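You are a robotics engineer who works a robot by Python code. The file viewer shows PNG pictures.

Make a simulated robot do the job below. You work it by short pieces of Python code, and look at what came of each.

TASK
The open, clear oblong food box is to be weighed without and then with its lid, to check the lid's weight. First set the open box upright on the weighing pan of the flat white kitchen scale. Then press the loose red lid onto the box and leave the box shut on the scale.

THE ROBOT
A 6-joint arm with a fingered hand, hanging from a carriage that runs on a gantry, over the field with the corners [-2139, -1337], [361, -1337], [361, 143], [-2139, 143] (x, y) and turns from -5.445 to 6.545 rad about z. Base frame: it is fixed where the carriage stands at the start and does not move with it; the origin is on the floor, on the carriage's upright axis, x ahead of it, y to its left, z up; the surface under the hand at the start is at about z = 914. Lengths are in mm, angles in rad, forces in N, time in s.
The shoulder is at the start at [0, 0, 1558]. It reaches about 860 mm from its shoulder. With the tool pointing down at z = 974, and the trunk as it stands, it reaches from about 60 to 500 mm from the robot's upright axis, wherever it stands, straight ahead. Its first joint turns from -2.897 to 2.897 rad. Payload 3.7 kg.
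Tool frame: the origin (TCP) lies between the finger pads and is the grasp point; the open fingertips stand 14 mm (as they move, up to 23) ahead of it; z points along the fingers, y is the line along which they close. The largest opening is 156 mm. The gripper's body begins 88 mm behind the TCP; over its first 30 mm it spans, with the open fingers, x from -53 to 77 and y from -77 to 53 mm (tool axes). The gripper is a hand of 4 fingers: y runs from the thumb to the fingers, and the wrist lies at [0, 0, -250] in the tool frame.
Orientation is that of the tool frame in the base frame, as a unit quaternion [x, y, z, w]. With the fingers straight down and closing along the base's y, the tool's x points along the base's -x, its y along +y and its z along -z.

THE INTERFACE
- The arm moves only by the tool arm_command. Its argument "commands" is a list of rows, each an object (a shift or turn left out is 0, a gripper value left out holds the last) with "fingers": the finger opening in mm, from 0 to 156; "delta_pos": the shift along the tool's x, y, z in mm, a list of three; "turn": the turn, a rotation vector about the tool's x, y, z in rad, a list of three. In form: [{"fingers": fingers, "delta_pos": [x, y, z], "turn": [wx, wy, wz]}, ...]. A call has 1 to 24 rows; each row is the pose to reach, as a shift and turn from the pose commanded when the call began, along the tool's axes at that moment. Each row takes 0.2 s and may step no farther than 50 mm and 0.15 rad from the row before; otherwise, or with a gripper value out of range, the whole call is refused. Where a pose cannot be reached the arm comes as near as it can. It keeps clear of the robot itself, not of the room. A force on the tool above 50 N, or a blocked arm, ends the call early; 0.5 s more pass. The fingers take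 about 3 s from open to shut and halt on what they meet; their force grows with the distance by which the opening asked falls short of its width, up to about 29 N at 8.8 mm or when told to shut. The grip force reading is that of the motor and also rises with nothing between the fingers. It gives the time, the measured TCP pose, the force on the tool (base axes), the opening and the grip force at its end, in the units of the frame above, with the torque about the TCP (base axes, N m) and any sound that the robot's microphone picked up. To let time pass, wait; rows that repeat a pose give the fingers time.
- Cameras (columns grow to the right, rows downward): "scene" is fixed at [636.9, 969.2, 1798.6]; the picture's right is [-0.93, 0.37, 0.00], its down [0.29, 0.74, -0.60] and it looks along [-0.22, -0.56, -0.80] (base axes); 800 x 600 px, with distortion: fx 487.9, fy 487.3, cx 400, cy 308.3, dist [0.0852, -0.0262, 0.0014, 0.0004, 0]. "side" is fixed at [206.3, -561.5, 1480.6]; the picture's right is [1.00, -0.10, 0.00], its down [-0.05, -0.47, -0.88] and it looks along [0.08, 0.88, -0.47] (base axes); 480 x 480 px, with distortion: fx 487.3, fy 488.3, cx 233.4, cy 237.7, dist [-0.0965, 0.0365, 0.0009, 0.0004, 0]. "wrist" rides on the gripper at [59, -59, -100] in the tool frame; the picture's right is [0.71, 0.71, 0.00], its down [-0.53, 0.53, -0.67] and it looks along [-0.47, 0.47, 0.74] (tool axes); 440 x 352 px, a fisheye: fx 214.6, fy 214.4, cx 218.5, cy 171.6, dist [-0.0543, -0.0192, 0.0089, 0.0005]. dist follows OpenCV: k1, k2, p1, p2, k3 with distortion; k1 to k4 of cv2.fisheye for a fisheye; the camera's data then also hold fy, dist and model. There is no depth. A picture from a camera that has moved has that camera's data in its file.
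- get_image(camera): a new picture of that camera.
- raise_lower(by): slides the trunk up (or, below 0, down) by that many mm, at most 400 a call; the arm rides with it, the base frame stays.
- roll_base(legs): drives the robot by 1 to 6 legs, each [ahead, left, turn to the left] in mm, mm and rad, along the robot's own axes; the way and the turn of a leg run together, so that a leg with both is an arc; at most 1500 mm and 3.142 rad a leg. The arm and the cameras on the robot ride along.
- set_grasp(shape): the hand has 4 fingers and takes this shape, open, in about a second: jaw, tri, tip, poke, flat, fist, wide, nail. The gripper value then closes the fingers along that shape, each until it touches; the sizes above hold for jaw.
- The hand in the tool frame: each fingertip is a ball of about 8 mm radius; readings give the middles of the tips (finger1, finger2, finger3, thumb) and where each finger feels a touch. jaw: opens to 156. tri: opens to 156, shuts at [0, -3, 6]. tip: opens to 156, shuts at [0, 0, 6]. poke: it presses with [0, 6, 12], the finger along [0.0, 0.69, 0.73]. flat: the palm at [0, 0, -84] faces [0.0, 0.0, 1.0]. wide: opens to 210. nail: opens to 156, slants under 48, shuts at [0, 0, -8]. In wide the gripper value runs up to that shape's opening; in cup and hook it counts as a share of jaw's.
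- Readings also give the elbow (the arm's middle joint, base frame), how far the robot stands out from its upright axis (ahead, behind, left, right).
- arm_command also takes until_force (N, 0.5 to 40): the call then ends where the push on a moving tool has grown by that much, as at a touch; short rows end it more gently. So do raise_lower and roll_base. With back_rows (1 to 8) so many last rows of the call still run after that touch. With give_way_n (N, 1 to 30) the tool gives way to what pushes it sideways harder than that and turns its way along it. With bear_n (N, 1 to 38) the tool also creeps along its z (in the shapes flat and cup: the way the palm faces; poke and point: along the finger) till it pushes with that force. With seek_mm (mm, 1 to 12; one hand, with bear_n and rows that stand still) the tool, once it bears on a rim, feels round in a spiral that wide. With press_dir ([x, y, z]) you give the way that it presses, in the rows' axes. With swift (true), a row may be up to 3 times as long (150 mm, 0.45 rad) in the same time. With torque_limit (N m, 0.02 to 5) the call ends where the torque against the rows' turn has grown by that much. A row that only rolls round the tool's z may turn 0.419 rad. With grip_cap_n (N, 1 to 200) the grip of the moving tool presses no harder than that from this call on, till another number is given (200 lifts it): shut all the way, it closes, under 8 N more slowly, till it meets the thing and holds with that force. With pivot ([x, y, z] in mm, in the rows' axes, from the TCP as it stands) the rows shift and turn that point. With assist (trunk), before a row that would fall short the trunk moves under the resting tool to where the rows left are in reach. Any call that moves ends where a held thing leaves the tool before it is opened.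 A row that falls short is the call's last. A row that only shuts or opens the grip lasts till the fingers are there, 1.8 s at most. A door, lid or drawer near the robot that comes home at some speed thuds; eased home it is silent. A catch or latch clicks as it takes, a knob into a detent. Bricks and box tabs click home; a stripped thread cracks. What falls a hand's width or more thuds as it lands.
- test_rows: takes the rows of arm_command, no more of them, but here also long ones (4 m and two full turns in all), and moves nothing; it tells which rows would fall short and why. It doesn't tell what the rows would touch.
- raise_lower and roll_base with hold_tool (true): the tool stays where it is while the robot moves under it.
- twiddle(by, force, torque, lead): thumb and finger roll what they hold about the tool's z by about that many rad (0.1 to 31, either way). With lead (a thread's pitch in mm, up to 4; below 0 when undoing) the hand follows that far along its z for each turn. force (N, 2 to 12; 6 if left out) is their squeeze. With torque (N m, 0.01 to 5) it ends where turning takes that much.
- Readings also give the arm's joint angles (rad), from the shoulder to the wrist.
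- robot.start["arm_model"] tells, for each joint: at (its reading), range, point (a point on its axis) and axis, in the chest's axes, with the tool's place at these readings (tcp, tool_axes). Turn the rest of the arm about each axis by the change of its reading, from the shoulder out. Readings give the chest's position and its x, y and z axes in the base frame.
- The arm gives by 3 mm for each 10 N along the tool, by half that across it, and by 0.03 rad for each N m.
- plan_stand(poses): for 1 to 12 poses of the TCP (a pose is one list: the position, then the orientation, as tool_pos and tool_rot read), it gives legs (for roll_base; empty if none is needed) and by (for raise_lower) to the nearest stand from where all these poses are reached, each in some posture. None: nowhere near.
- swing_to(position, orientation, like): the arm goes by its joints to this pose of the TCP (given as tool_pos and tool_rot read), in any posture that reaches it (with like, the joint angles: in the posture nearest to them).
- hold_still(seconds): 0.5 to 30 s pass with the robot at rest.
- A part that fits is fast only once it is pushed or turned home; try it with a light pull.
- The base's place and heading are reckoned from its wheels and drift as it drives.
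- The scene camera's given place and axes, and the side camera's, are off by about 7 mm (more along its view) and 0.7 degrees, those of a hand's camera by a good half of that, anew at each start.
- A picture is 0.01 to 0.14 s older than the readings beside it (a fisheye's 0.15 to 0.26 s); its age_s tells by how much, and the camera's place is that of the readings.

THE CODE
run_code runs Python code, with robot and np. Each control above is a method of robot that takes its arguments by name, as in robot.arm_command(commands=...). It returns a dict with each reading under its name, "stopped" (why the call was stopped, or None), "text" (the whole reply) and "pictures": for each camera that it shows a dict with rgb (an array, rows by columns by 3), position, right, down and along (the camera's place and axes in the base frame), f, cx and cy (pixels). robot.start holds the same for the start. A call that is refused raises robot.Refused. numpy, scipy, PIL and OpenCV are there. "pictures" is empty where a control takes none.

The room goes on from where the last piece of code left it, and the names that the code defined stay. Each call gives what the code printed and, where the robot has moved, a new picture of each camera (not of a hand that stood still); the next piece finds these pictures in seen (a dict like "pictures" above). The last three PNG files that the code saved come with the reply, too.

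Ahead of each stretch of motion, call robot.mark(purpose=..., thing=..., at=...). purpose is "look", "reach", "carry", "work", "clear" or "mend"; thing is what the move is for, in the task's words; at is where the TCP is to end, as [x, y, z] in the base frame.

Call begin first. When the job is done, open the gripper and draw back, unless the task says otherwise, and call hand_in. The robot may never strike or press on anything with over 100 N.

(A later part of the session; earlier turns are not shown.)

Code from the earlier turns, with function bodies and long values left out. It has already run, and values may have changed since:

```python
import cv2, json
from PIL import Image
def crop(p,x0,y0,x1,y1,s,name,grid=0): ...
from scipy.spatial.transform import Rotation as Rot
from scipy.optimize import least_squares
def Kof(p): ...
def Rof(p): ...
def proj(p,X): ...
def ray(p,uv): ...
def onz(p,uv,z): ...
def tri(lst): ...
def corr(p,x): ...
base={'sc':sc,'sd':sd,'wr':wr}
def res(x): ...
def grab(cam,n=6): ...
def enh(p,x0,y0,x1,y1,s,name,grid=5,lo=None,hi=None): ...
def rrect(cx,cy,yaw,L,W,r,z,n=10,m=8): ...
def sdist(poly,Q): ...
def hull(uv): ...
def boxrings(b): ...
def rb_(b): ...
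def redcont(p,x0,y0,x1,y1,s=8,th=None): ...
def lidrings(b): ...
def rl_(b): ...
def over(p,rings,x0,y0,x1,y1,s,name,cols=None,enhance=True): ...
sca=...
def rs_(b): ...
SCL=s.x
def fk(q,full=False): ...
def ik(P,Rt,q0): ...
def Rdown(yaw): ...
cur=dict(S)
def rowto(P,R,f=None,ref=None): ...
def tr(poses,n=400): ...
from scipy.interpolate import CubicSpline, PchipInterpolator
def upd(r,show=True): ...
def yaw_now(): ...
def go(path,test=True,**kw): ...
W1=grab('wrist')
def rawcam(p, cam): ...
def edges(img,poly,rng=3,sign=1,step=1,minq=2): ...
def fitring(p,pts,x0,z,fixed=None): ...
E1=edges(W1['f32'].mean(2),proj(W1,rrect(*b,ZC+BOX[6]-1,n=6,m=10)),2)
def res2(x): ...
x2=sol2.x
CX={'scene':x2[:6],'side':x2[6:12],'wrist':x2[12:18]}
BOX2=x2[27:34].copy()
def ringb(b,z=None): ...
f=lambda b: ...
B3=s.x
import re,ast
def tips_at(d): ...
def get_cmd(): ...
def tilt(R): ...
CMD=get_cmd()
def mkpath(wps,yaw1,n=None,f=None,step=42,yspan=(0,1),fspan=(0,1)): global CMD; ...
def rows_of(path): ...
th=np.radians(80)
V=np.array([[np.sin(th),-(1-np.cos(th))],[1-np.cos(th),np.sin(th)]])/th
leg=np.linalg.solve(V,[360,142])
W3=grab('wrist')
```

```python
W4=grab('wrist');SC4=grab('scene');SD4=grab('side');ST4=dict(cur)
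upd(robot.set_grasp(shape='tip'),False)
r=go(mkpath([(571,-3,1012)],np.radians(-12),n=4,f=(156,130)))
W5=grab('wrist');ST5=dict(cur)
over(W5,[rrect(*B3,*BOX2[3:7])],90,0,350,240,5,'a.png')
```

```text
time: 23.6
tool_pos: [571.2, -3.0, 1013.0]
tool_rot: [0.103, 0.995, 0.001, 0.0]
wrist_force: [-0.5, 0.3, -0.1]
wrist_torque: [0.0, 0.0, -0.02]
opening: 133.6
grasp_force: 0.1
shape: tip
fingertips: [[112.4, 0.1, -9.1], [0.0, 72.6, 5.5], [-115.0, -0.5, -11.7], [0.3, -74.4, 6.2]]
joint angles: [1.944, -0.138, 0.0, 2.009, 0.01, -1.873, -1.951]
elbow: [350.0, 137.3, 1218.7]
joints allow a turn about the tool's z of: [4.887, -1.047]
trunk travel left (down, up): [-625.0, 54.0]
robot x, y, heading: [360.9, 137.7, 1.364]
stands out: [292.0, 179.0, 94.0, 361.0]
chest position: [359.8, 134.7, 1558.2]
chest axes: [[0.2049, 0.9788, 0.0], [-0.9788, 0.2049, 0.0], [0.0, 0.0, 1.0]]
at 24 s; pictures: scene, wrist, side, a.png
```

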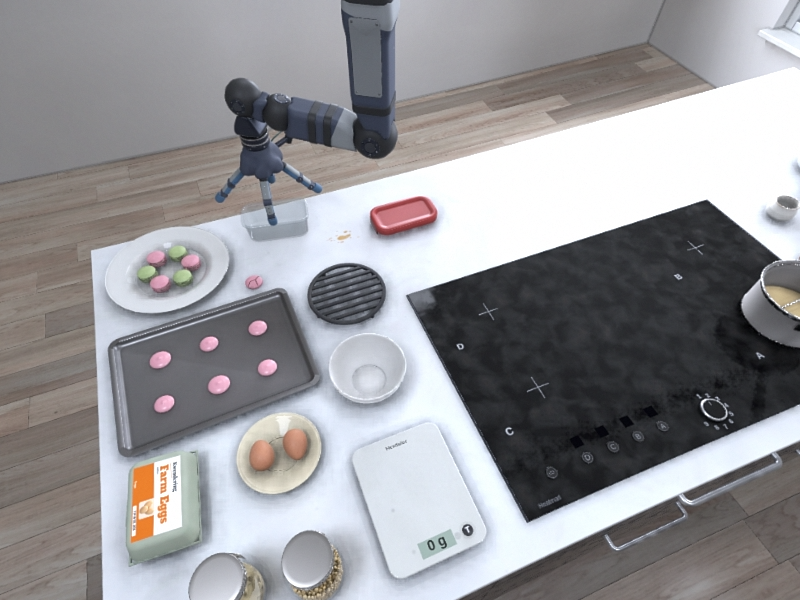

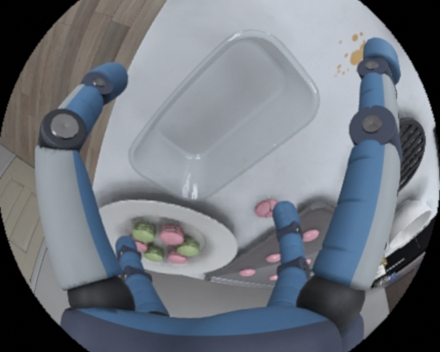

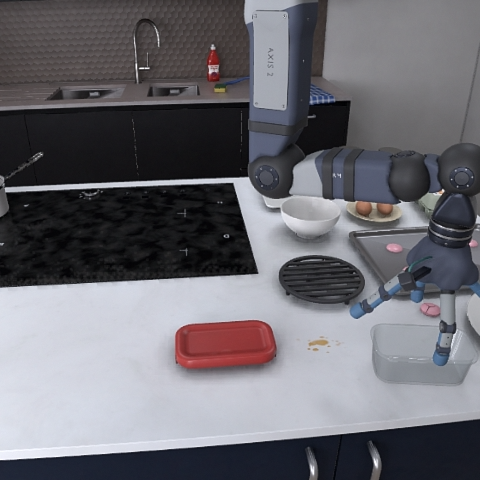

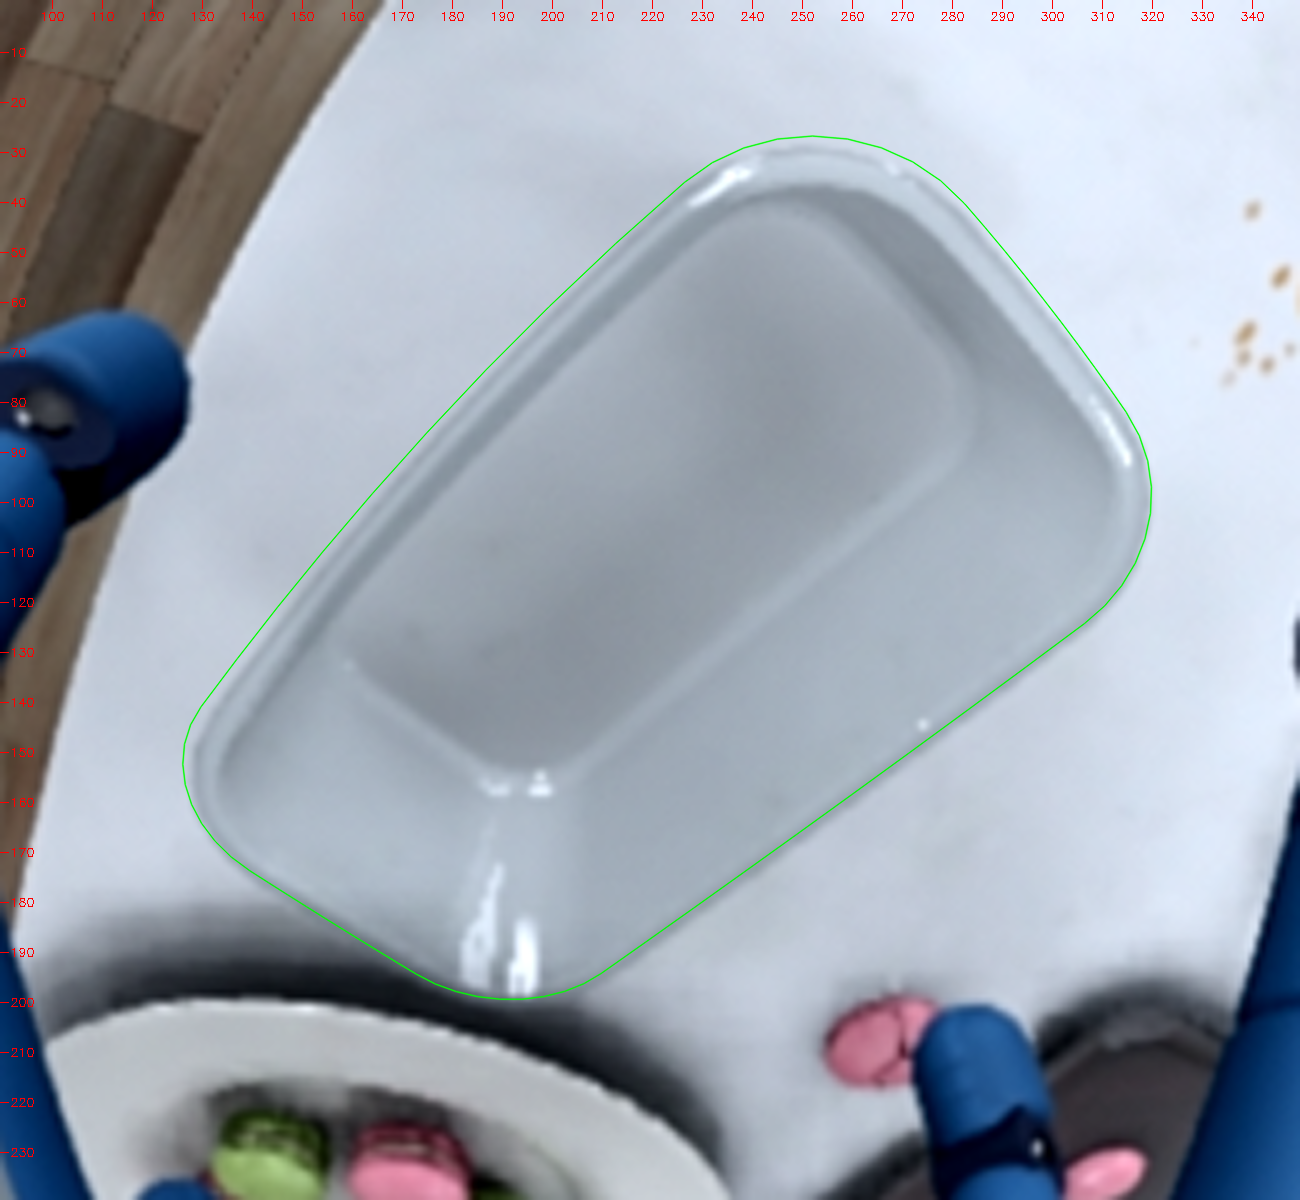

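```python
def fitbox(p,b0,z0,dims=None,rng=(4,2),freez=True,mask=None):
    dims=DB if dims is None else dims
    b=np.r_[b0,z0]
    for rg in rng:
        poly=proj(p,rrect(*b[:3],*dims,b[3],n=6,m=10))
        E=edges(p['f32'].mean(2),poly,rg)
        if mask is not None:E=E[mask(E)]
        f=lambda v:np.r_[sdist(proj(p,rrect(*v[:3],*dims,v[3])),E),0 if freez else (v[3]-z0)*10]
        s=least_squares(f,b,loss='soft_l1',f_scale=.3);b=s.x
    return b,E,s.fun
W1c=corr(base['w1'],CX['wrist']);W1c['f32']=W1['f32']
b1,e=fitring(W1c,E1,BOX2[:6],967.5);print('W1 dims',b1,np.degrees(b1[2]),e.std())
DB=b1[3:6]
b,E5,e=fitbox(W5,B3,967.5);print(b,np.degrees(b[2]),len(E5),e.std())
bb,e=fitring(W5,E5,np.r_[b[:3],DB],967.5);print(bb,np.degrees(bb[2]),e.std())
print(np.round(e,1))
```

```text
W1 dims [486.34  21.86  -0.21 163.35  91.38  26.93] -11.77689968622638 0.15340147102789614
[575.15   0.75  -0.19 967.45] -10.98321391959925 52 0.20817614067575785
[574.98   0.81  -0.19 162.85  91.63  26.92] -10.98518844106331 0.15153897273597053
[-0.5 -0.2 -0.2 -0.1  0.   0.1  0.1  0.  -0.1  0.   0.1  0.1  0.3 -0.1  0.2  0.2  0.1  0.1 -0.  -0.   0.1  0.1 -0.1 -0.1  0.   0.  -0.1 -0.1 -0.  -0.3 -0.
  0.4  0.  -0.1 -0.   0.1  0.1 -0.  -0.   0.   0.   0.   0.1 -0.3 -0.3 -0.1  0.1  0.2  0.2 -0.2 -0.1  0. ]
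at 24 s; pictures: none, as the robot has not moved
```

```python
robot.mark(purpose='reach',thing='open clear food box',at=[575,1,954])
r=go(mkpath([(574.6,0.5,985),(574.6,0.5,954)],np.radians(-11),n=5,f=(130,112),fspan=(.3,1)))
r=upd(robot.arm_command(commands=[{'fingers':66},{'fingers':66}],grip_cap_n=8))
```

```text
time: 25.1
tool_pos: [574.0, 0.7, 953.2]
tool_rot: [0.095, 0.995, 0.002, -0.002]
wrist_force: [0.6, 0.2, -0.5]
wrist_torque: [0.0, 0.02, -0.05]
opening: 112.3
grasp_force: 3.0
shape: tip
fingertips: [[113.2, 0.5, -9.7], [0.6, 62.0, 5.8], [-113.3, -0.5, -11.6], [-0.7, -63.7, 6.8]]
joint angles: [1.915, -0.143, 0.0, 1.794, 0.04, -1.656, -1.97]
elbow: [348.3, 142.4, 1214.3]
joints allow a turn about the tool's z of: [5.061, -1.047]
trunk travel left (down, up): [-625.0, 54.0]
robot x, y, heading: [360.9, 137.7, 1.364]
stands out: [292.0, 174.0, 94.0, 362.0]
chest position: [359.8, 134.7, 1558.2]
chest axes: [[0.2049, 0.9788, 0.0], [-0.9788, 0.2049, 0.0001], [0.0, 0.0, 1.0]]
time: 27.0
tool_pos: [573.9, 0.6, 953.3]
tool_rot: [0.095, 0.995, 0.002, -0.002]
wrist_force: [0.2, -0.4, 1.0]
mean force: [0.08, -0.04, 0.23]
wrist_torque: [0.03, 0.01, 0.0]
opening: 74.7
grasp_force: 8.1
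shape: tip
fingertips: [[99.8, 0.3, -0.5], [-0.2, 42.9, 6.8], [-100.9, 0.9, -0.2], [-0.1, -47.2, 6.3]]
touch: [-, [0.0, 37.2, 5.9], -, [0.0, -43.0, -1.3]]
joint angles: [1.915, -0.145, 0.0, 1.794, 0.038, -1.655, -1.969]
elbow: [348.3, 142.4, 1214.3]
joints allow a turn about the tool's z of: [5.061, -1.047]
trunk travel left (down, up): [-625.0, 54.0]
robot x, y, heading: [360.9, 137.7, 1.364]
stands out: [292.0, 172.0, 94.0, 348.0]
chest position: [359.8, 134.6, 1558.2]
chest axes: [[0.2049, 0.9788, 0.0], [-0.9788, 0.2049, 0.0], [0.0, 0.0, 1.0]]
at 27 s; pictures: scene, wrist, side
```

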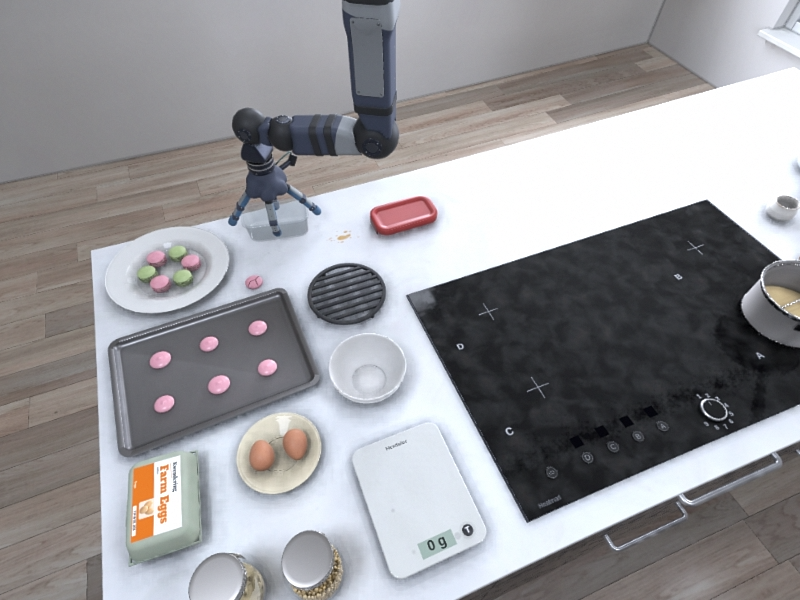

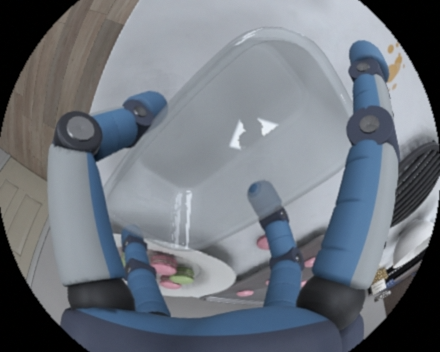

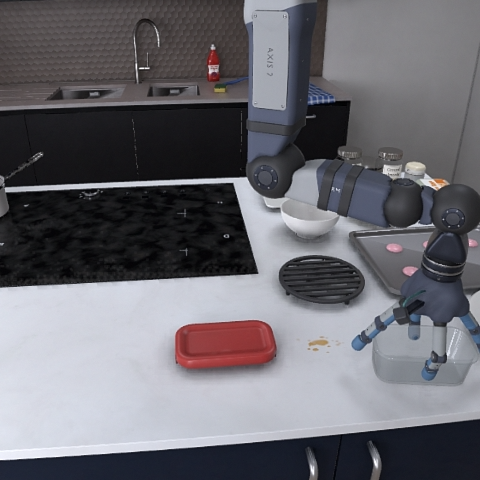

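```python
W6=grab('wrist');SD6=grab('side');SC6=grab('scene');ST6=dict(cur)
rg=[rrect(*b[:3],*DB,b[3])]
over(W6,rg,90,10,370,270,4,'a.png');enh(SD6,340,290,480,395,8,'b.png',10);enh(SC6,220,180,330,250,10,'c.png',10)
```

```text
at 27 s; pictures: a.png, b.png, c.png
```

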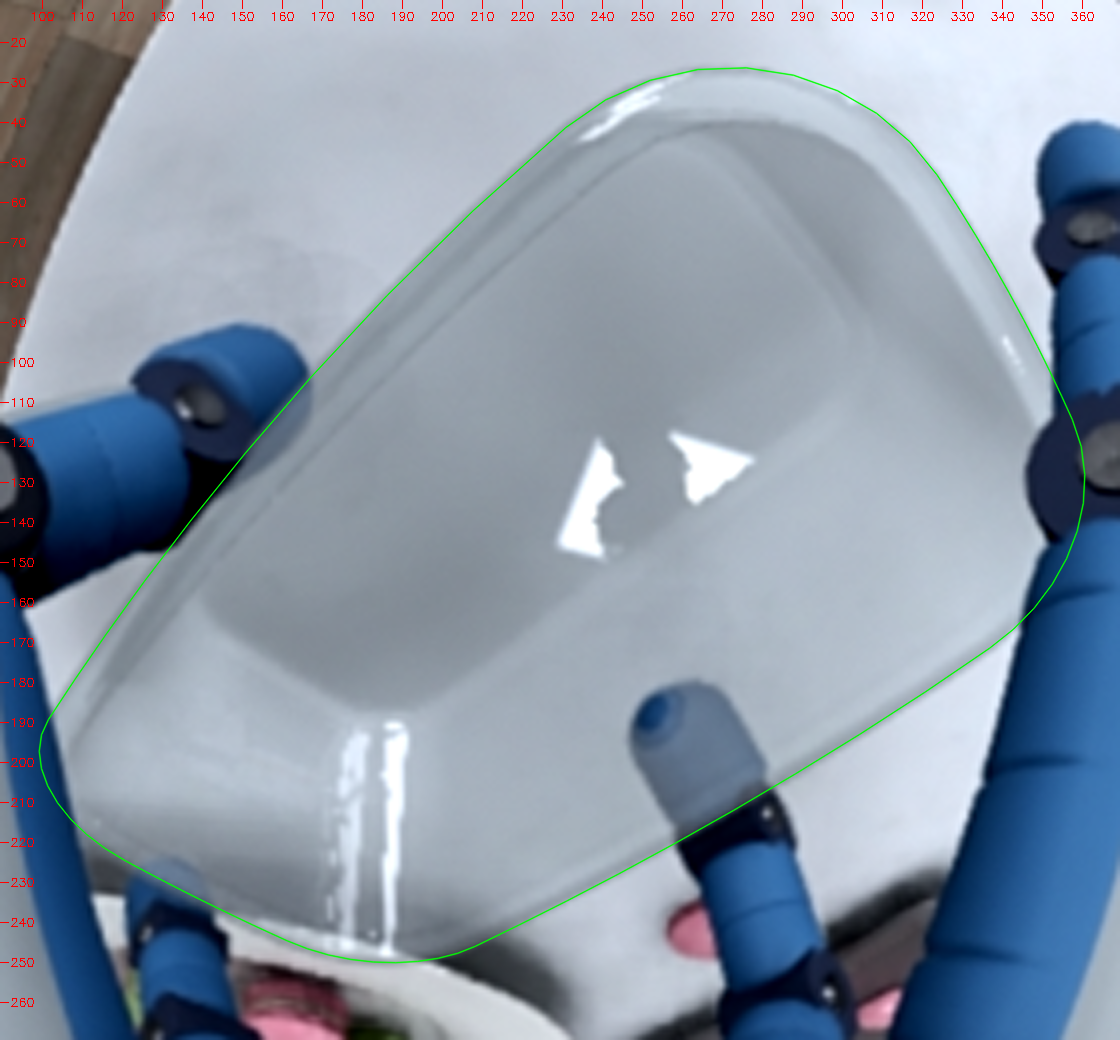

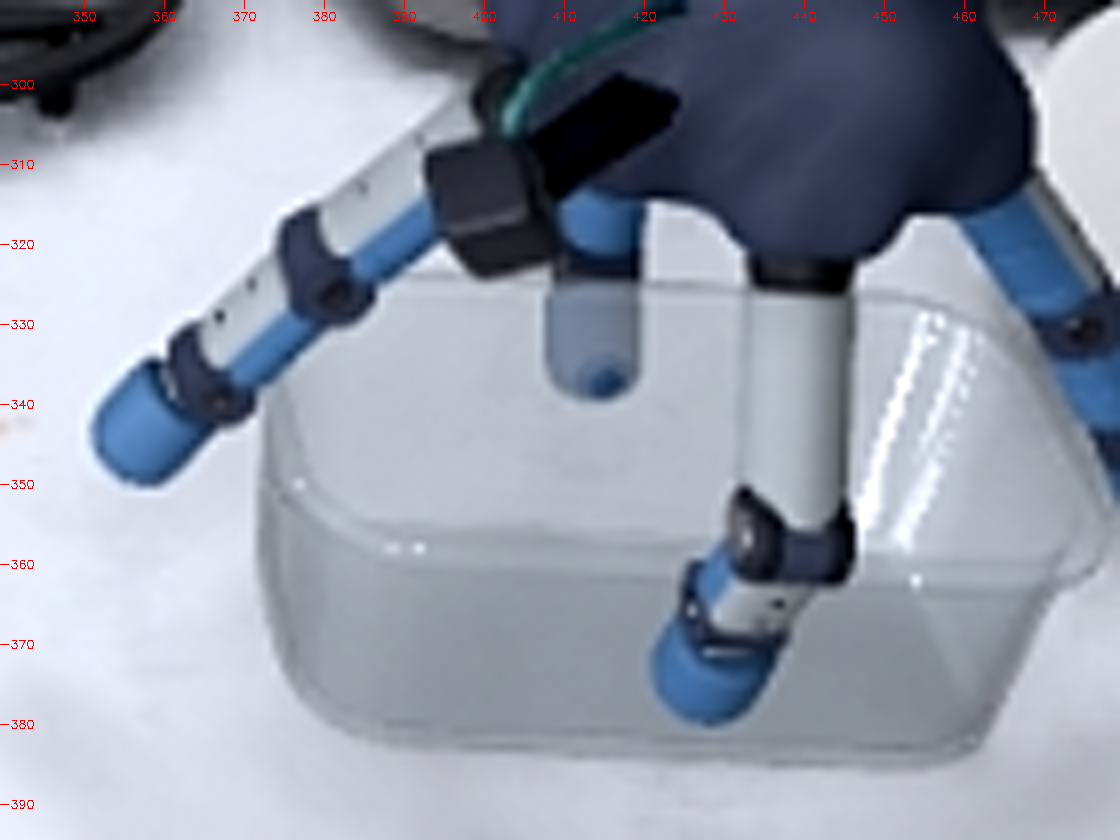

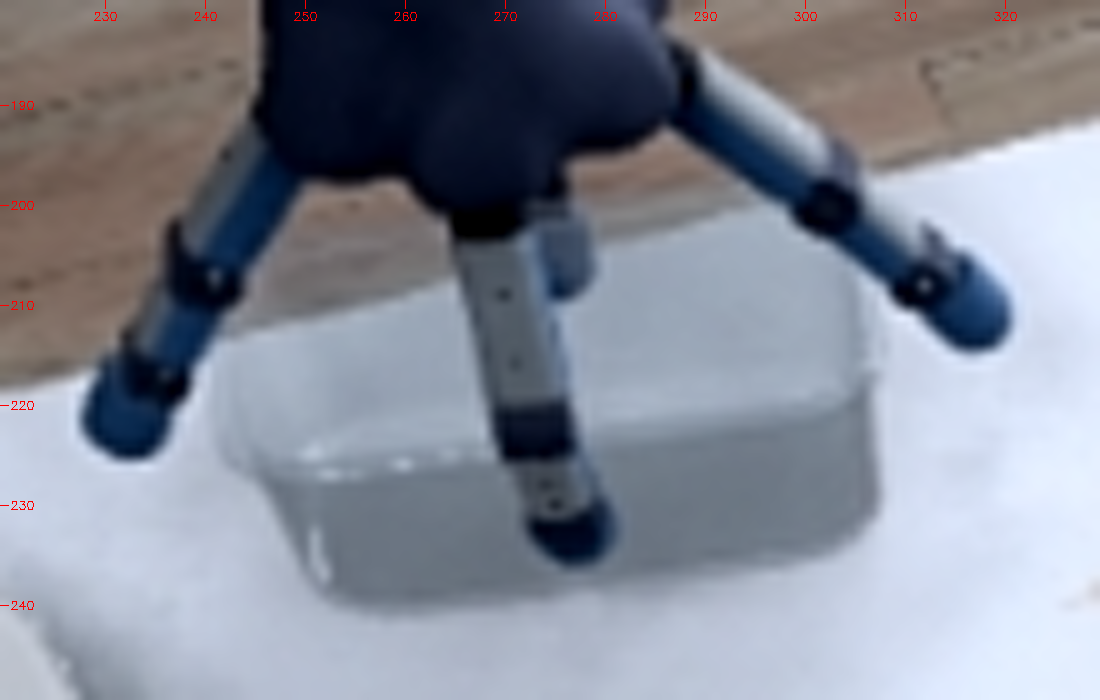

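```python
def flow(A,B,uv,guess,h=9):
    a=A['f32'].mean(2).astype(np.float32);b_=B['f32'].mean(2).astype(np.float32);out=[]
    for p,g in zip(uv,guess):
        T=cv2.getRectSubPix(a,(2*h+1,2*h+1),(float(p[0]),float(p[1])));I=cv2.getRectSubPix(b_,(2*h+13,2*h+13),(float(g[0]),float(g[1])))
        m=cv2.matchTemplate(cv2.resize(I,None,fx=8,fy=8,interpolation=cv2.INTER_CUBIC),cv2.resize(T,None,fx=8,fy=8,interpolation=cv2.INTER_CUBIC),cv2.TM_CCOEFF_NORMED)
        _,v,_,l=cv2.minMaxLoc(m);out.append([g[0]+l[0]/8-6,g[1]+l[1]/8-6,v])
    return np.array(out)
uv=np.array([(318,68),(238,211),(230,270),(252,257),(258,276),(172,246),(126,241),(196,272),(385,40)],float);zz=np.array([908.5,915,913,913,913,935,935,925,925])
Xl=np.array([onz(W3,[p],z)[0] for p,z in zip(uv,zz)])
F=flow(W3,W4,uv,proj(W4,Xl),7);print(F,F[:,:2]-proj(W4,Xl))
PIV=np.array([360,135.])
def toNew(X,d):
    X=np.atleast_2d(np.array(X,float)).copy();c,s=np.cos(d[2]),np.sin(d[2]);X[:,:2]=(X[:,:2]-PIV)@np.array([[c,s],[-s,c]])+PIV+d[:2];return X
ok=F[:,2]>.85
s=least_squares(lambda d:(proj(W4,toNew(Xl[ok],d))-F[ok,:2]).ravel(),[0,0,0],loss='soft_l1',f_scale=.3);DR=s.x;print(DR,np.degrees(DR[2]),s.fun)
print('box',toNew([[573.3,-.7,0]],DR),'scale',toNew([[511,705,0]],DR))
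def camNew(p,d):
    q=dict(p);Rz=Rot.from_euler('z',d[2]).as_matrix();q['position']=toNew(p['position'],d)[0]
    for k in('right','down','along'):q[k]=Rz@p[k]
    return q
tp=np.array(cur['tool_pos'])+Rot.from_quat(cur['tool_rot']).apply(cur['fingertips'])
print(proj(camNew(SC6,DR),tp),proj(camNew(SD6,DR),tp))
s=least_squares(lambda v:sdist(proj(SC6,rrect(*v,925.5)),sca),SCL);SCL2=s.x;print(SCL2)
```

```text
[[323.12  72.7    0.99]
 [245.92 213.83   0.81]
 [238.41 270.76   0.99]
 [259.85 257.88   1.  ]
 [264.14 276.51   0.88]
 [180.94 248.88   0.95]
 [130.93 243.03   0.78]
 [204.86 273.45   0.99]
 [387.65  42.9    0.99]] [[-1.25 -0.88]
 [-1.   -0.38]
 [ 0.   -0.62]
 [-0.38 -0.5 ]
 [-1.75 -0.25]
 [-0.75 -0.38]
 [-4.75 -2.  ]
 [ 0.   -0.5 ]
 [-1.5  -1.  ]]
[ 0.23 -2.16  0.  ] 0.11501639338704851 [-0.05 -0.03 -0.31  0.55 -0.01  0.4   1.55  0.18  0.09  0.25 -0.37  0.43  0.57 -0.21]
box [[573.8   -2.44   0.  ]] scale [[510.08 703.14   0.  ]]
[[316.27 212.01]
 [277.52 231.04]
 [234.47 222.63]
 [275.76 206.69]] [[357.92 343.75]
 [412.64 333.42]
 [480.79 349.43]
 [425.61 370.46]]
[511.12 742.6    0.   170.71 220.42  20.64]
at 27 s; pictures: none, as the robot has not moved
```

```python
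def check(path,zsh=None):
    C=np.array(cur['chest position']);A=np.array(cur['chest axes']).T
    if zsh:C=np.r_[C[:2],zsh]
    q=np.array(cur['joint angles']);Q=[];E=[]
    for P,y,f in path:
        q,e=ik(A.T@(P-C),A.T@Rdown(y).as_matrix(),q);Q.append(q);E.append(e)
    Q=np.array(Q);print('maxerr',round(max(E),2),'min',Q.min(0),'max',Q.max(0),'maxstep',np.abs(np.diff(Q,axis=0)).max(0))
    return Q
path=mkpath([(573.5,2,985),(568,60,1035),(555,230,1044),(540,420,1050),(527,540,1080),(518,630,1138),(510,701,1228)],0.002,n=24,yspan=(.08,.8))
print(np.array([p[0] for p in path]).T);Q=check(path)
robot.mark(purpose='carry',thing='open clear food box',at=[510,701,970])
r=go(path)
if r and not r['stopped'] and r['grasp_force']>5:
    r=upd(robot.raise_lower(by=-218))
```

```text
[[ 574.17  573.83  572.75  570.68  567.78  564.49  561.31  558.18  554.97  551.74  548.57  545.29  541.76  537.76  533.21  528.66  524.61  521.1   517.89
   515.08  512.89  511.32  510.37  510.  ]
 [   0.1     0.98    7.29   29.     62.53  103.1   145.43  187.94  230.43  272.93  315.45  357.95  400.42  442.71  484.12  524.5   563.61  599.43  631.05
   656.99  676.57  690.05  698.02  701.  ]
 [ 960.16  975.56  998.39 1020.73 1035.32 1039.   1041.13 1042.57 1044.02 1045.36 1046.32 1047.36 1048.95 1052.44 1061.45 1074.32 1090.73 1113.27 1138.95
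  1165.31 1189.74 1209.55 1222.73 1228.  ]]
maxerr 0.0 min [ 0.05 -0.27  0.    0.72  0.   -2.   -1.94] max [ 1.92  1.12  0.    2.24  0.   -1.68 -0.26] maxstep [0.21 0.12 0.   0.13 0.   0.08 0.19]
time: 32.3
tool_pos: [511.9, 701.9, 1228.5]
tool_rot: [0.0, 1.0, -0.001, 0.001]
wrist_force: [-0.3, 0.5, -0.9]
wrist_torque: [0.02, 0.0, -0.03]
opening: 74.6
grasp_force: 8.0
shape: tip
fingertips: [[94.9, 0.3, 1.6], [-0.2, 42.9, 6.8], [-99.3, 0.6, 0.6], [-0.1, -47.2, 6.3]]
touch: [[81.3, 0.3, -16.3], [-0.2, 37.7, 6.1], [-82.2, -0.3, -18.5], [0.7, -43.2, -1.0]]
joint angles: [0.056, 1.121, 0.0, 0.714, -0.007, -1.838, -0.255]
elbow: [440.4, 443.5, 1440.0]
joints allow a turn about the tool's z of: [3.316, -2.793]
trunk travel left (down, up): [-625.0, 54.0]
robot x, y, heading: [360.9, 137.7, 1.364]
stands out: [663.0, 94.0, 94.0, 142.0]
chest position: [359.8, 134.6, 1558.2]
chest axes: [[0.2049, 0.9788, 0.0], [-0.9788, 0.2049, 0.0], [0.0, 0.0, 1.0]]
time: 35.4
tool_pos: [512.7, 701.6, 1011.2]
tool_rot: [0.001, 1.0, 0.0, 0.001]
wrist_force: [0.1, 0.3, -0.4]
wrist_torque: [0.01, 0.0, 0.02]
opening: 74.6
grasp_force: 8.0
shape: tip
fingertips: [[94.9, 0.3, 1.6], [-0.2, 42.9, 6.8], [-99.3, 0.6, 0.6], [-0.1, -47.2, 6.3]]
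touch: [[81.0, 0.5, -17.1], [0.5, 38.3, 6.1], [-81.7, 0.0, -17.2], [0.0, -42.6, -0.8]]
joint angles: [0.056, 1.126, 0.0, 0.707, -0.005, -1.836, -0.255]
elbow: [442.7, 445.6, 1225.2]
trunk travel left (down, up): [-407.0, 272.0]
robot x, y, heading: [360.9, 137.7, 1.364]
stands out: [664.0, 94.0, 94.0, 142.0]
chest position: [359.4, 135.1, 1339.8]
chest axes: [[0.2049, 0.9788, -0.0001], [-0.9788, 0.2049, 0.0], [0.0, 0.0001, 1.0]]
at 35 s; pictures: scene, wrist, side
```

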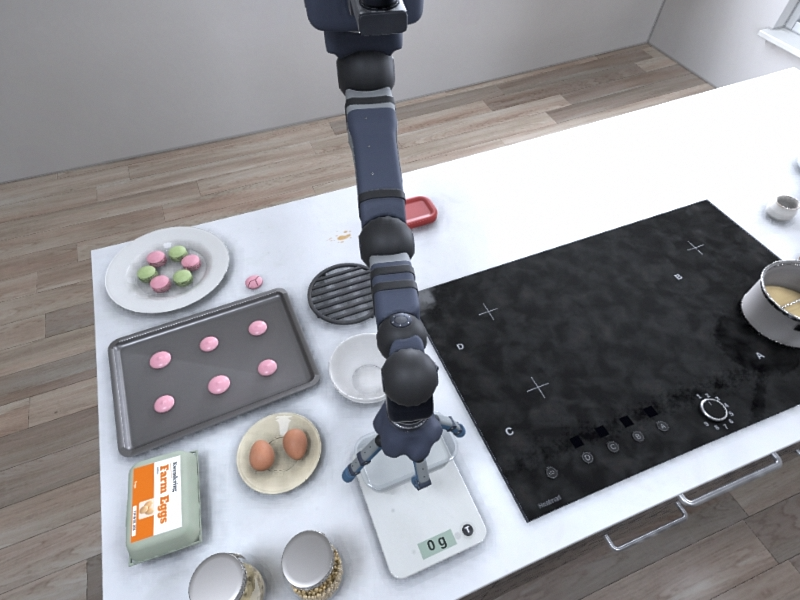

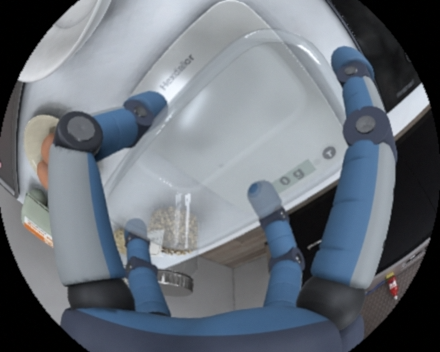

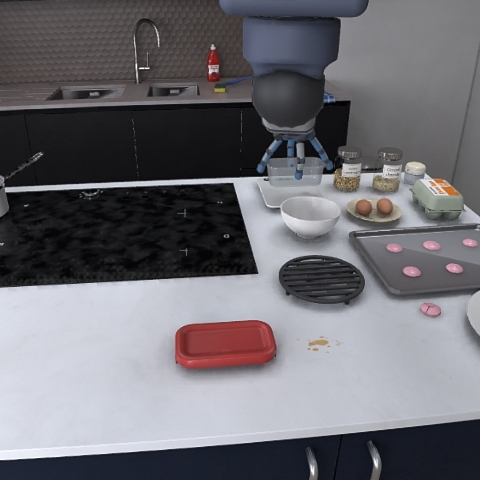

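```python
W7=grab('wrist');SC7=camNew(grab('scene'),DR);SD7=camNew(grab('side'),DR);ST7=dict(cur)
scl=toNew(rrect(*SCL2,925.5),DR)
T=np.array(cur['tool_pos'])
rg=[scl,rrect(T[0]+1,T[1],0,*DB,T[2]+14.3),rrect(T[0]+1,T[1],0,142,70,20,925.5)]
cols=[(0,255,0),(255,0,0),(255,200,0)]
over(W7,rg,60,0,400,290,4,'a.png',cols);over(SC7,rg,330,400,500,590,6,'b.png',cols)
print(onz(W7,[(329,153.5)],925.5),toNew(x2[34:].reshape(-1,3)[6],DR))
```

```text
[[457.97 831.09 925.5 ]] [[454.95 826.61 925.21]]
at 35 s; pictures: a.png, b.png
```

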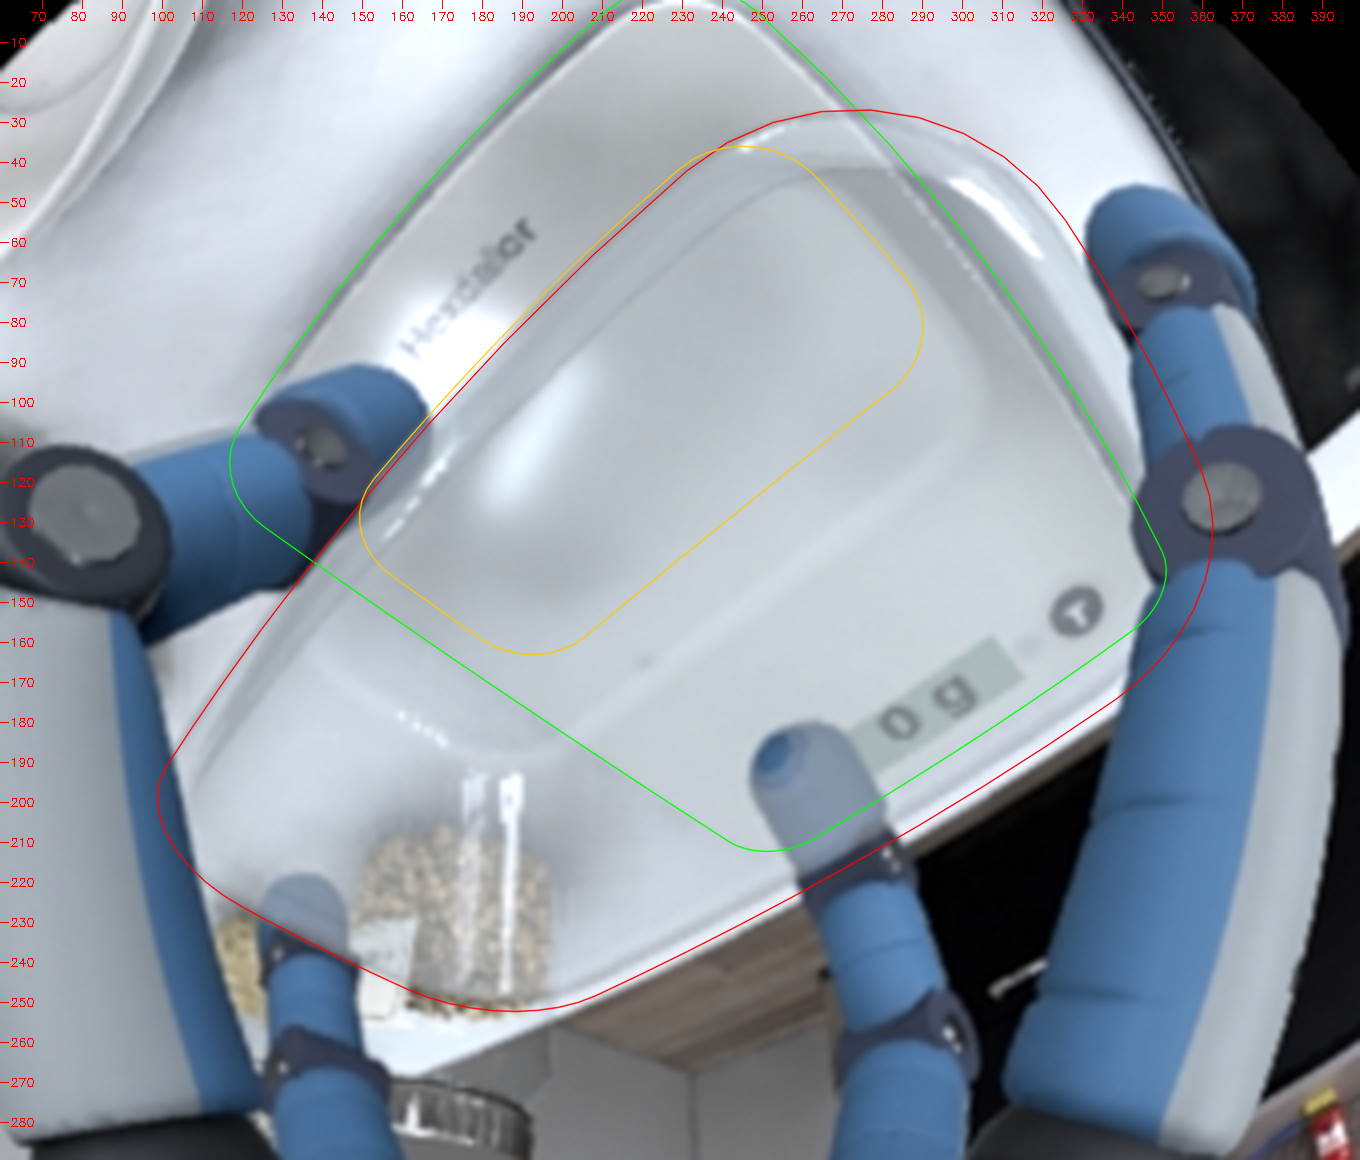

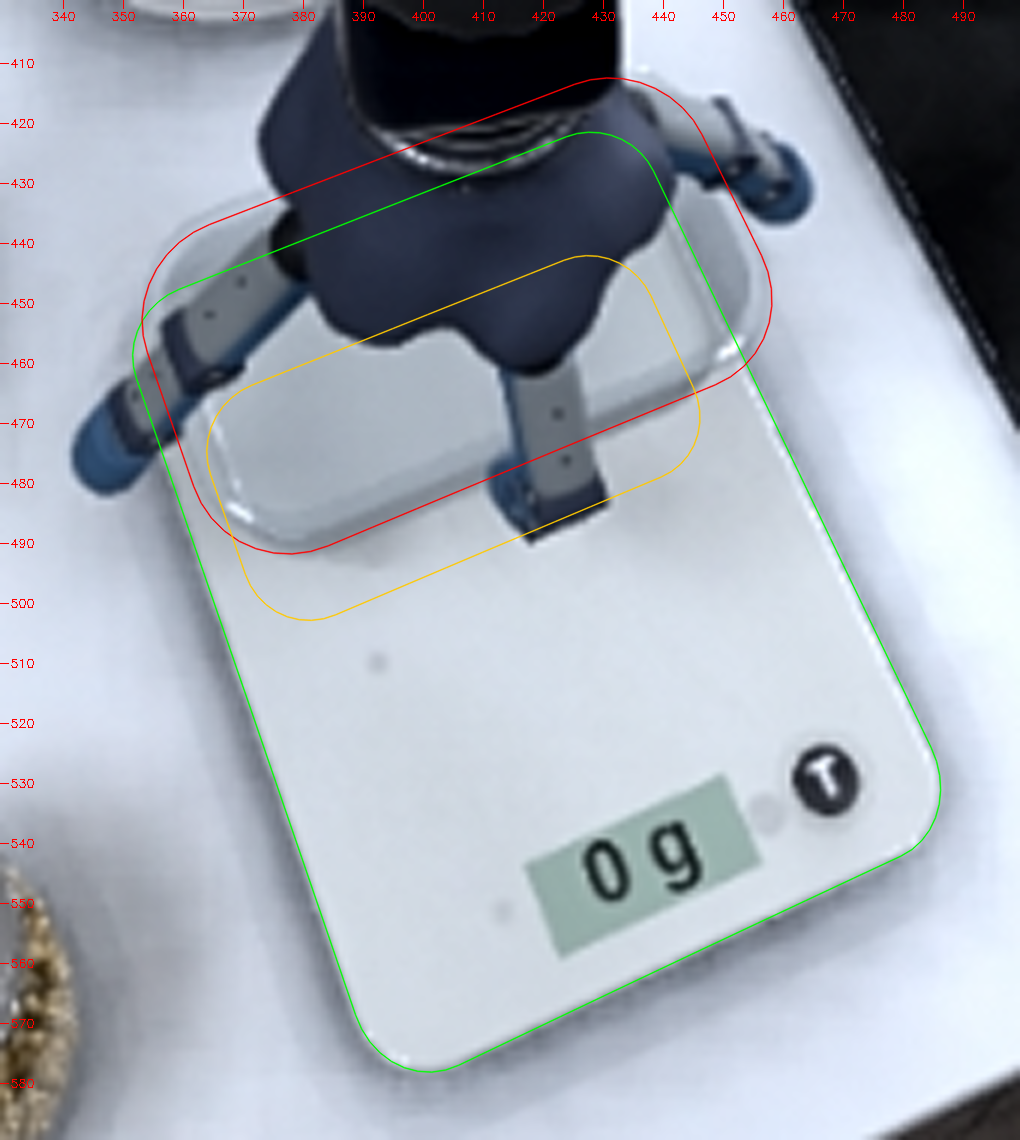

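```python
CMD=get_cmd();print(CMD[0],tilt(CMD[1])*1000)
r=go(mkpath([(511.5,703,979)],0.002,n=4))
CMD=get_cmd();P=CMD[0].copy()
rows=[rowto(P-[0,0,2*k],Rdown(0.002),None,CMD) for k in range(1,9)]
r=upd(robot.arm_command(commands=rows,until_force=2.0))
```

```text
[ 510.89  700.85 1009.58] [0.01 0.18 2.13]
time: 36.7
tool_pos: [511.0, 702.6, 979.8]
tool_rot: [0.001, 1.0, -0.001, 0.0]
wrist_force: [-0.3, 0.1, 0.0]
wrist_torque: [-0.03, -0.02, -0.01]
opening: 74.6
grasp_force: 8.0
shape: tip
fingertips: [[94.9, 0.3, 1.6], [-0.2, 42.9, 6.8], [-99.3, 0.6, 0.6], [-0.1, -47.2, 6.3]]
touch: [[81.3, -0.1, -17.3], [0.0, 38.0, 6.4], [-82.2, -0.6, -16.4], [-0.1, -43.3, -0.5]]
joint angles: [0.056, 1.124, 0.0, 0.597, -0.01, -1.723, -0.251]
elbow: [444.3, 444.9, 1224.9]
joints allow a turn about the tool's z of: [3.316, -2.793]
trunk travel left (down, up): [-407.0, 272.0]
robot x, y, heading: [360.9, 137.7, 1.364]
stands out: [666.0, 94.0, 94.0, 142.0]
chest position: [359.4, 135.1, 1339.7]
chest axes: [[0.2049, 0.9788, -0.0001], [-0.9788, 0.2049, 0.0], [0.0, 0.0001, 1.0]]
time: 38.4
tool_pos: [511.1, 703.1, 971.3]
tool_rot: [0.001, 1.0, 0.0, 0.0]
wrist_force: [0.0, 0.1, -0.9]
wrist_torque: [-0.02, 0.01, -0.01]
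opening: 74.8
grasp_force: 7.3
shape: tip
fingertips: [[94.9, 0.3, 1.6], [-0.2, 42.9, 6.8], [-99.3, 0.6, 0.6], [-0.1, -47.2, 6.3]]
touch: [[80.7, 0.7, -17.3], [0.1, 37.2, 4.6], [-82.0, 0.5, -17.7], [0.1, -43.8, -2.4]]
joint angles: [0.056, 1.121, 0.0, 0.576, -0.009, -1.7, -0.253]
elbow: [444.3, 443.3, 1226.7]
joints allow a turn about the tool's z of: [3.316, -2.793]
trunk travel left (down, up): [-406.0, 273.0]
robot x, y, heading: [360.9, 137.8, 1.364]
stands out: [666.0, 94.0, 94.0, 142.0]
chest position: [359.4, 135.1, 1339.7]
chest axes: [[0.2049, 0.9788, 0.0], [-0.9788, 0.2049, 0.0], [0.0, 0.0, 1.0]]
stopped in row 6: the force on the tool changed by as much as was asked; the commanded pose now lies on the row's line, as far along as the tool got
at 38 s; pictures: scene, wrist, side
```

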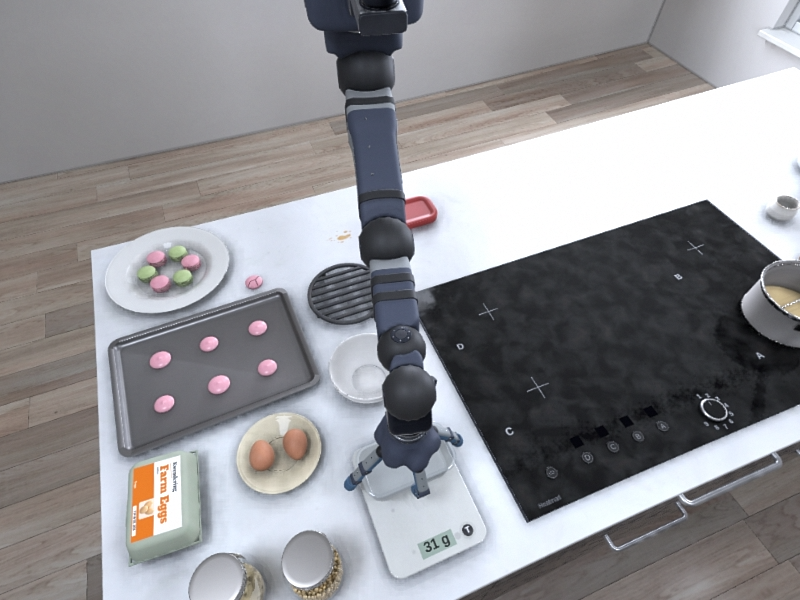

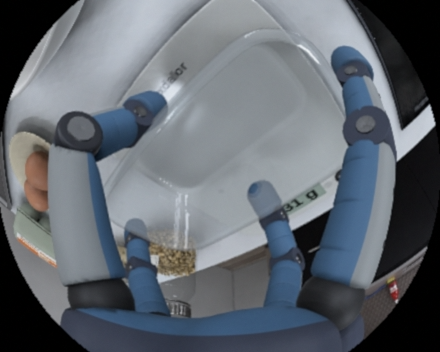

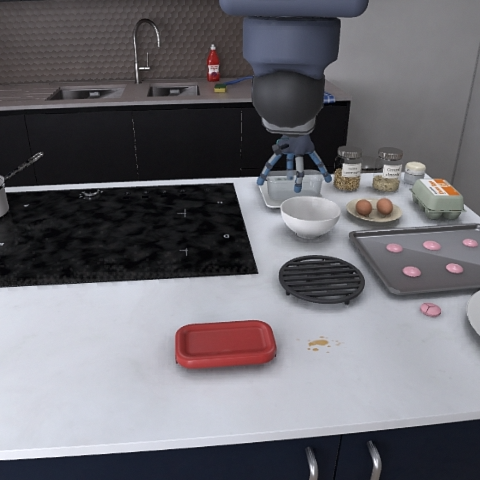

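```python
ST8=dict(cur);W8=grab('wrist')
robot.mark(purpose='clear',thing='open clear food box',at=[511,703,1020])
r=upd(robot.arm_command(commands=[{'fingers':112}]))
r=go(mkpath([(511.5,703,1020)],0.002,n=4,f=(112,130)))
```

```text
time: 40.3
tool_pos: [511.5, 703.5, 971.1]
tool_rot: [0.001, 1.0, 0.0, 0.001]
wrist_force: [0.0, -0.3, -0.5]
mean force: [0.11, -0.03, 0.0]
wrist_torque: [0.0, -0.03, 0.02]
opening: 111.6
grasp_force: 0.0
shape: tip
fingertips: [[111.9, 0.5, -8.7], [0.0, 62.8, 5.9], [-115.0, -0.6, -11.1], [-0.3, -63.6, 5.1]]
joint angles: [0.058, 1.126, 0.0, 0.565, -0.012, -1.693, -0.25]
elbow: [441.6, 444.9, 1226.3]
joints allow a turn about the tool's z of: [3.316, -2.793]
trunk travel left (down, up): [-406.0, 273.0]
robot x, y, heading: [360.9, 137.7, 1.364]
stands out: [673.0, 94.0, 94.0, 158.0]
chest position: [359.4, 135.1, 1339.7]
chest axes: [[0.2049, 0.9788, 0.0], [-0.9788, 0.2049, 0.0], [0.0, 0.0, 1.0]]
time: 41.6
tool_pos: [511.9, 702.5, 1021.8]
tool_rot: [0.0, 1.0, 0.0, 0.001]
wrist_force: [-0.1, -0.5, 0.0]
wrist_torque: [0.01, 0.02, -0.01]
opening: 126.8
grasp_force: 0.0
shape: tip
fingertips: [[115.0, 0.5, -10.5], [0.0, 72.2, 7.5], [-115.0, -0.6, -11.1], [0.1, -72.4, 5.3]]
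joint angles: [0.056, 1.145, 0.0, 0.709, -0.005, -1.855, -0.257]
elbow: [442.4, 446.9, 1232.2]
joints allow a turn about the tool's z of: [3.316, -2.618]
trunk travel left (down, up): [-406.0, 273.0]
robot x, y, heading: [360.9, 137.7, 1.364]
stands out: [674.0, 94.0, 94.0, 158.0]
chest position: [359.5, 135.2, 1339.7]
chest axes: [[0.2049, 0.9788, 0.0001], [-0.9788, 0.2049, 0.0], [0.0, -0.0001, 1.0]]
at 42 s; pictures: scene, wrist, side
```

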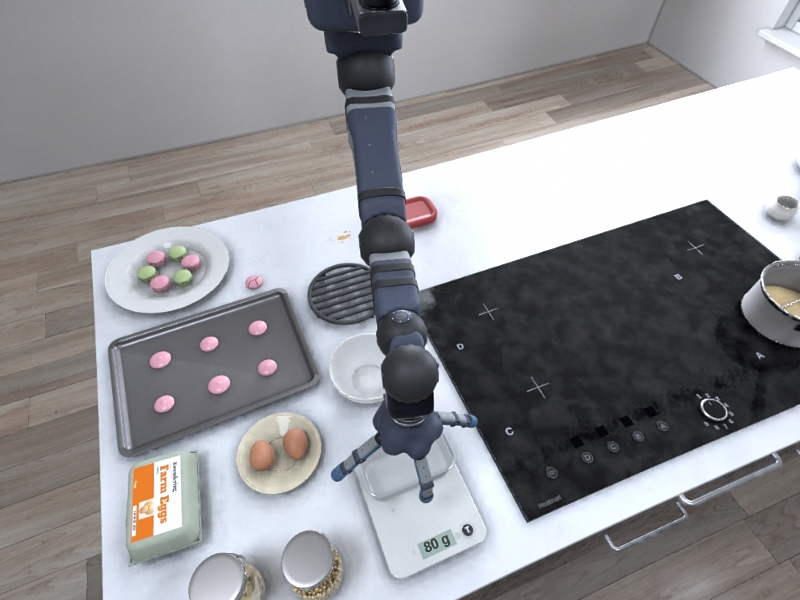

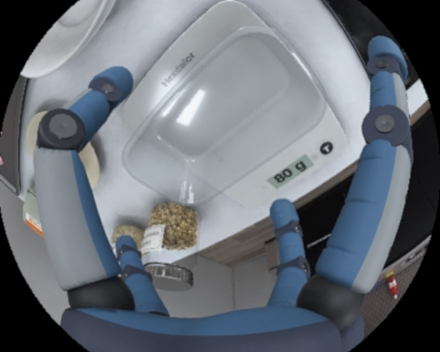

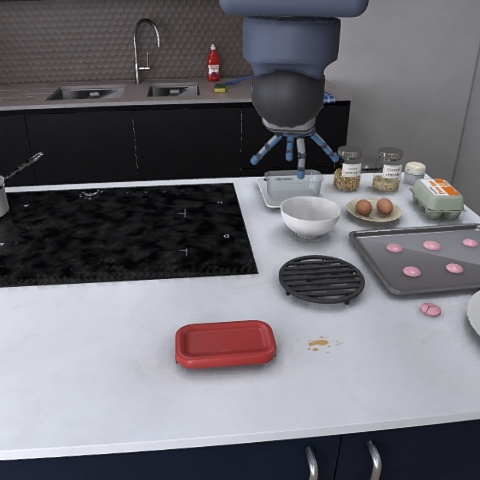

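```python
W9=grab('wrist',10);SC9=camNew(grab('scene',10),DR);ST9=dict(cur);CMD9=get_cmd()
print(CMD9[0],tilt(CMD9[1])*1000)
b9,E9,e=fitbox(W9,[512.5,703,0],985.5);print(b9,np.degrees(b9[2]),len(E9),e.std())
bb,e=fitring(W9,E9,np.r_[b9[:3],DB],985.5);print(bb,np.degrees(bb[2]),e.std())
def overp(p,rings,P,x0,y0,x1,y1,s,name,cols=None,enhance=True):
    over(p,rings,x0,y0,x1,y1,s,name,cols,enhance);a=np.array(Image.open(name))
    for u in P: cv2.circle(a,tuple(int(v) for v in (u-[x0,y0]+.5)*s),2,(255,0,0),-1)
    Image.fromarray(a).save(name)
overp(W9,[rrect(*b9[:3],*DB,b9[3])],E9,100,10,350,225,5,'a.png')
enh(SC9,345,425,470,510,10,'b.png',10,lo=140,hi=250)
for nm,w,st in(('8',W8,ST8),('6',W6,ST6),('7',W7,ST7)):
    T=np.array(st['tool_pos']);Rt=Rot.from_quat(st['tool_rot']);yw=tilt(Rt)[2]
    def mk(E): return ~(((E[:,0]<170)&(E[:,1]>90))|(E[:,0]>335)|((E[:,0]>255)&(E[:,0]<295)&(E[:,1]>190)))
    bq,Eq,e=fitbox(w,[T[0]+1,T[1],yw],T[2]+15,mask=mk);print(nm,bq,np.degrees(bq[2]-yw),Rt.inv().apply(np.r_[bq[:2],bq[3]]-T),len(Eq),e.std())
```

```text
[ 511.71  702.76 1020.3 ] [0.02 0.05 2.08]
[512.73 701.78  -0.   987.96] -0.26901439846101943 57 0.24151923195380878
[513.8  702.83  -0.   166.36  93.09  26.79] -0.23477242211788732 0.235232051323827
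8 [513.03 702.55  -0.01 986.57] -0.41881482348002214 [ -1.93  -0.54 -15.27] 14 0.3661001275145524
6 [575.3   -0.17  -0.2  968.72] -0.44070197528921984 [ -1.45  -0.43 -15.42] 20 0.2542182562749273
7 [ 514.49  701.12   -0.   1023.46] -0.1272334362715914 [ -1.82  -0.48 -12.26] 20 0.5864910437111679
at 42 s; pictures: scene, wrist, side, a.png, b.png
```

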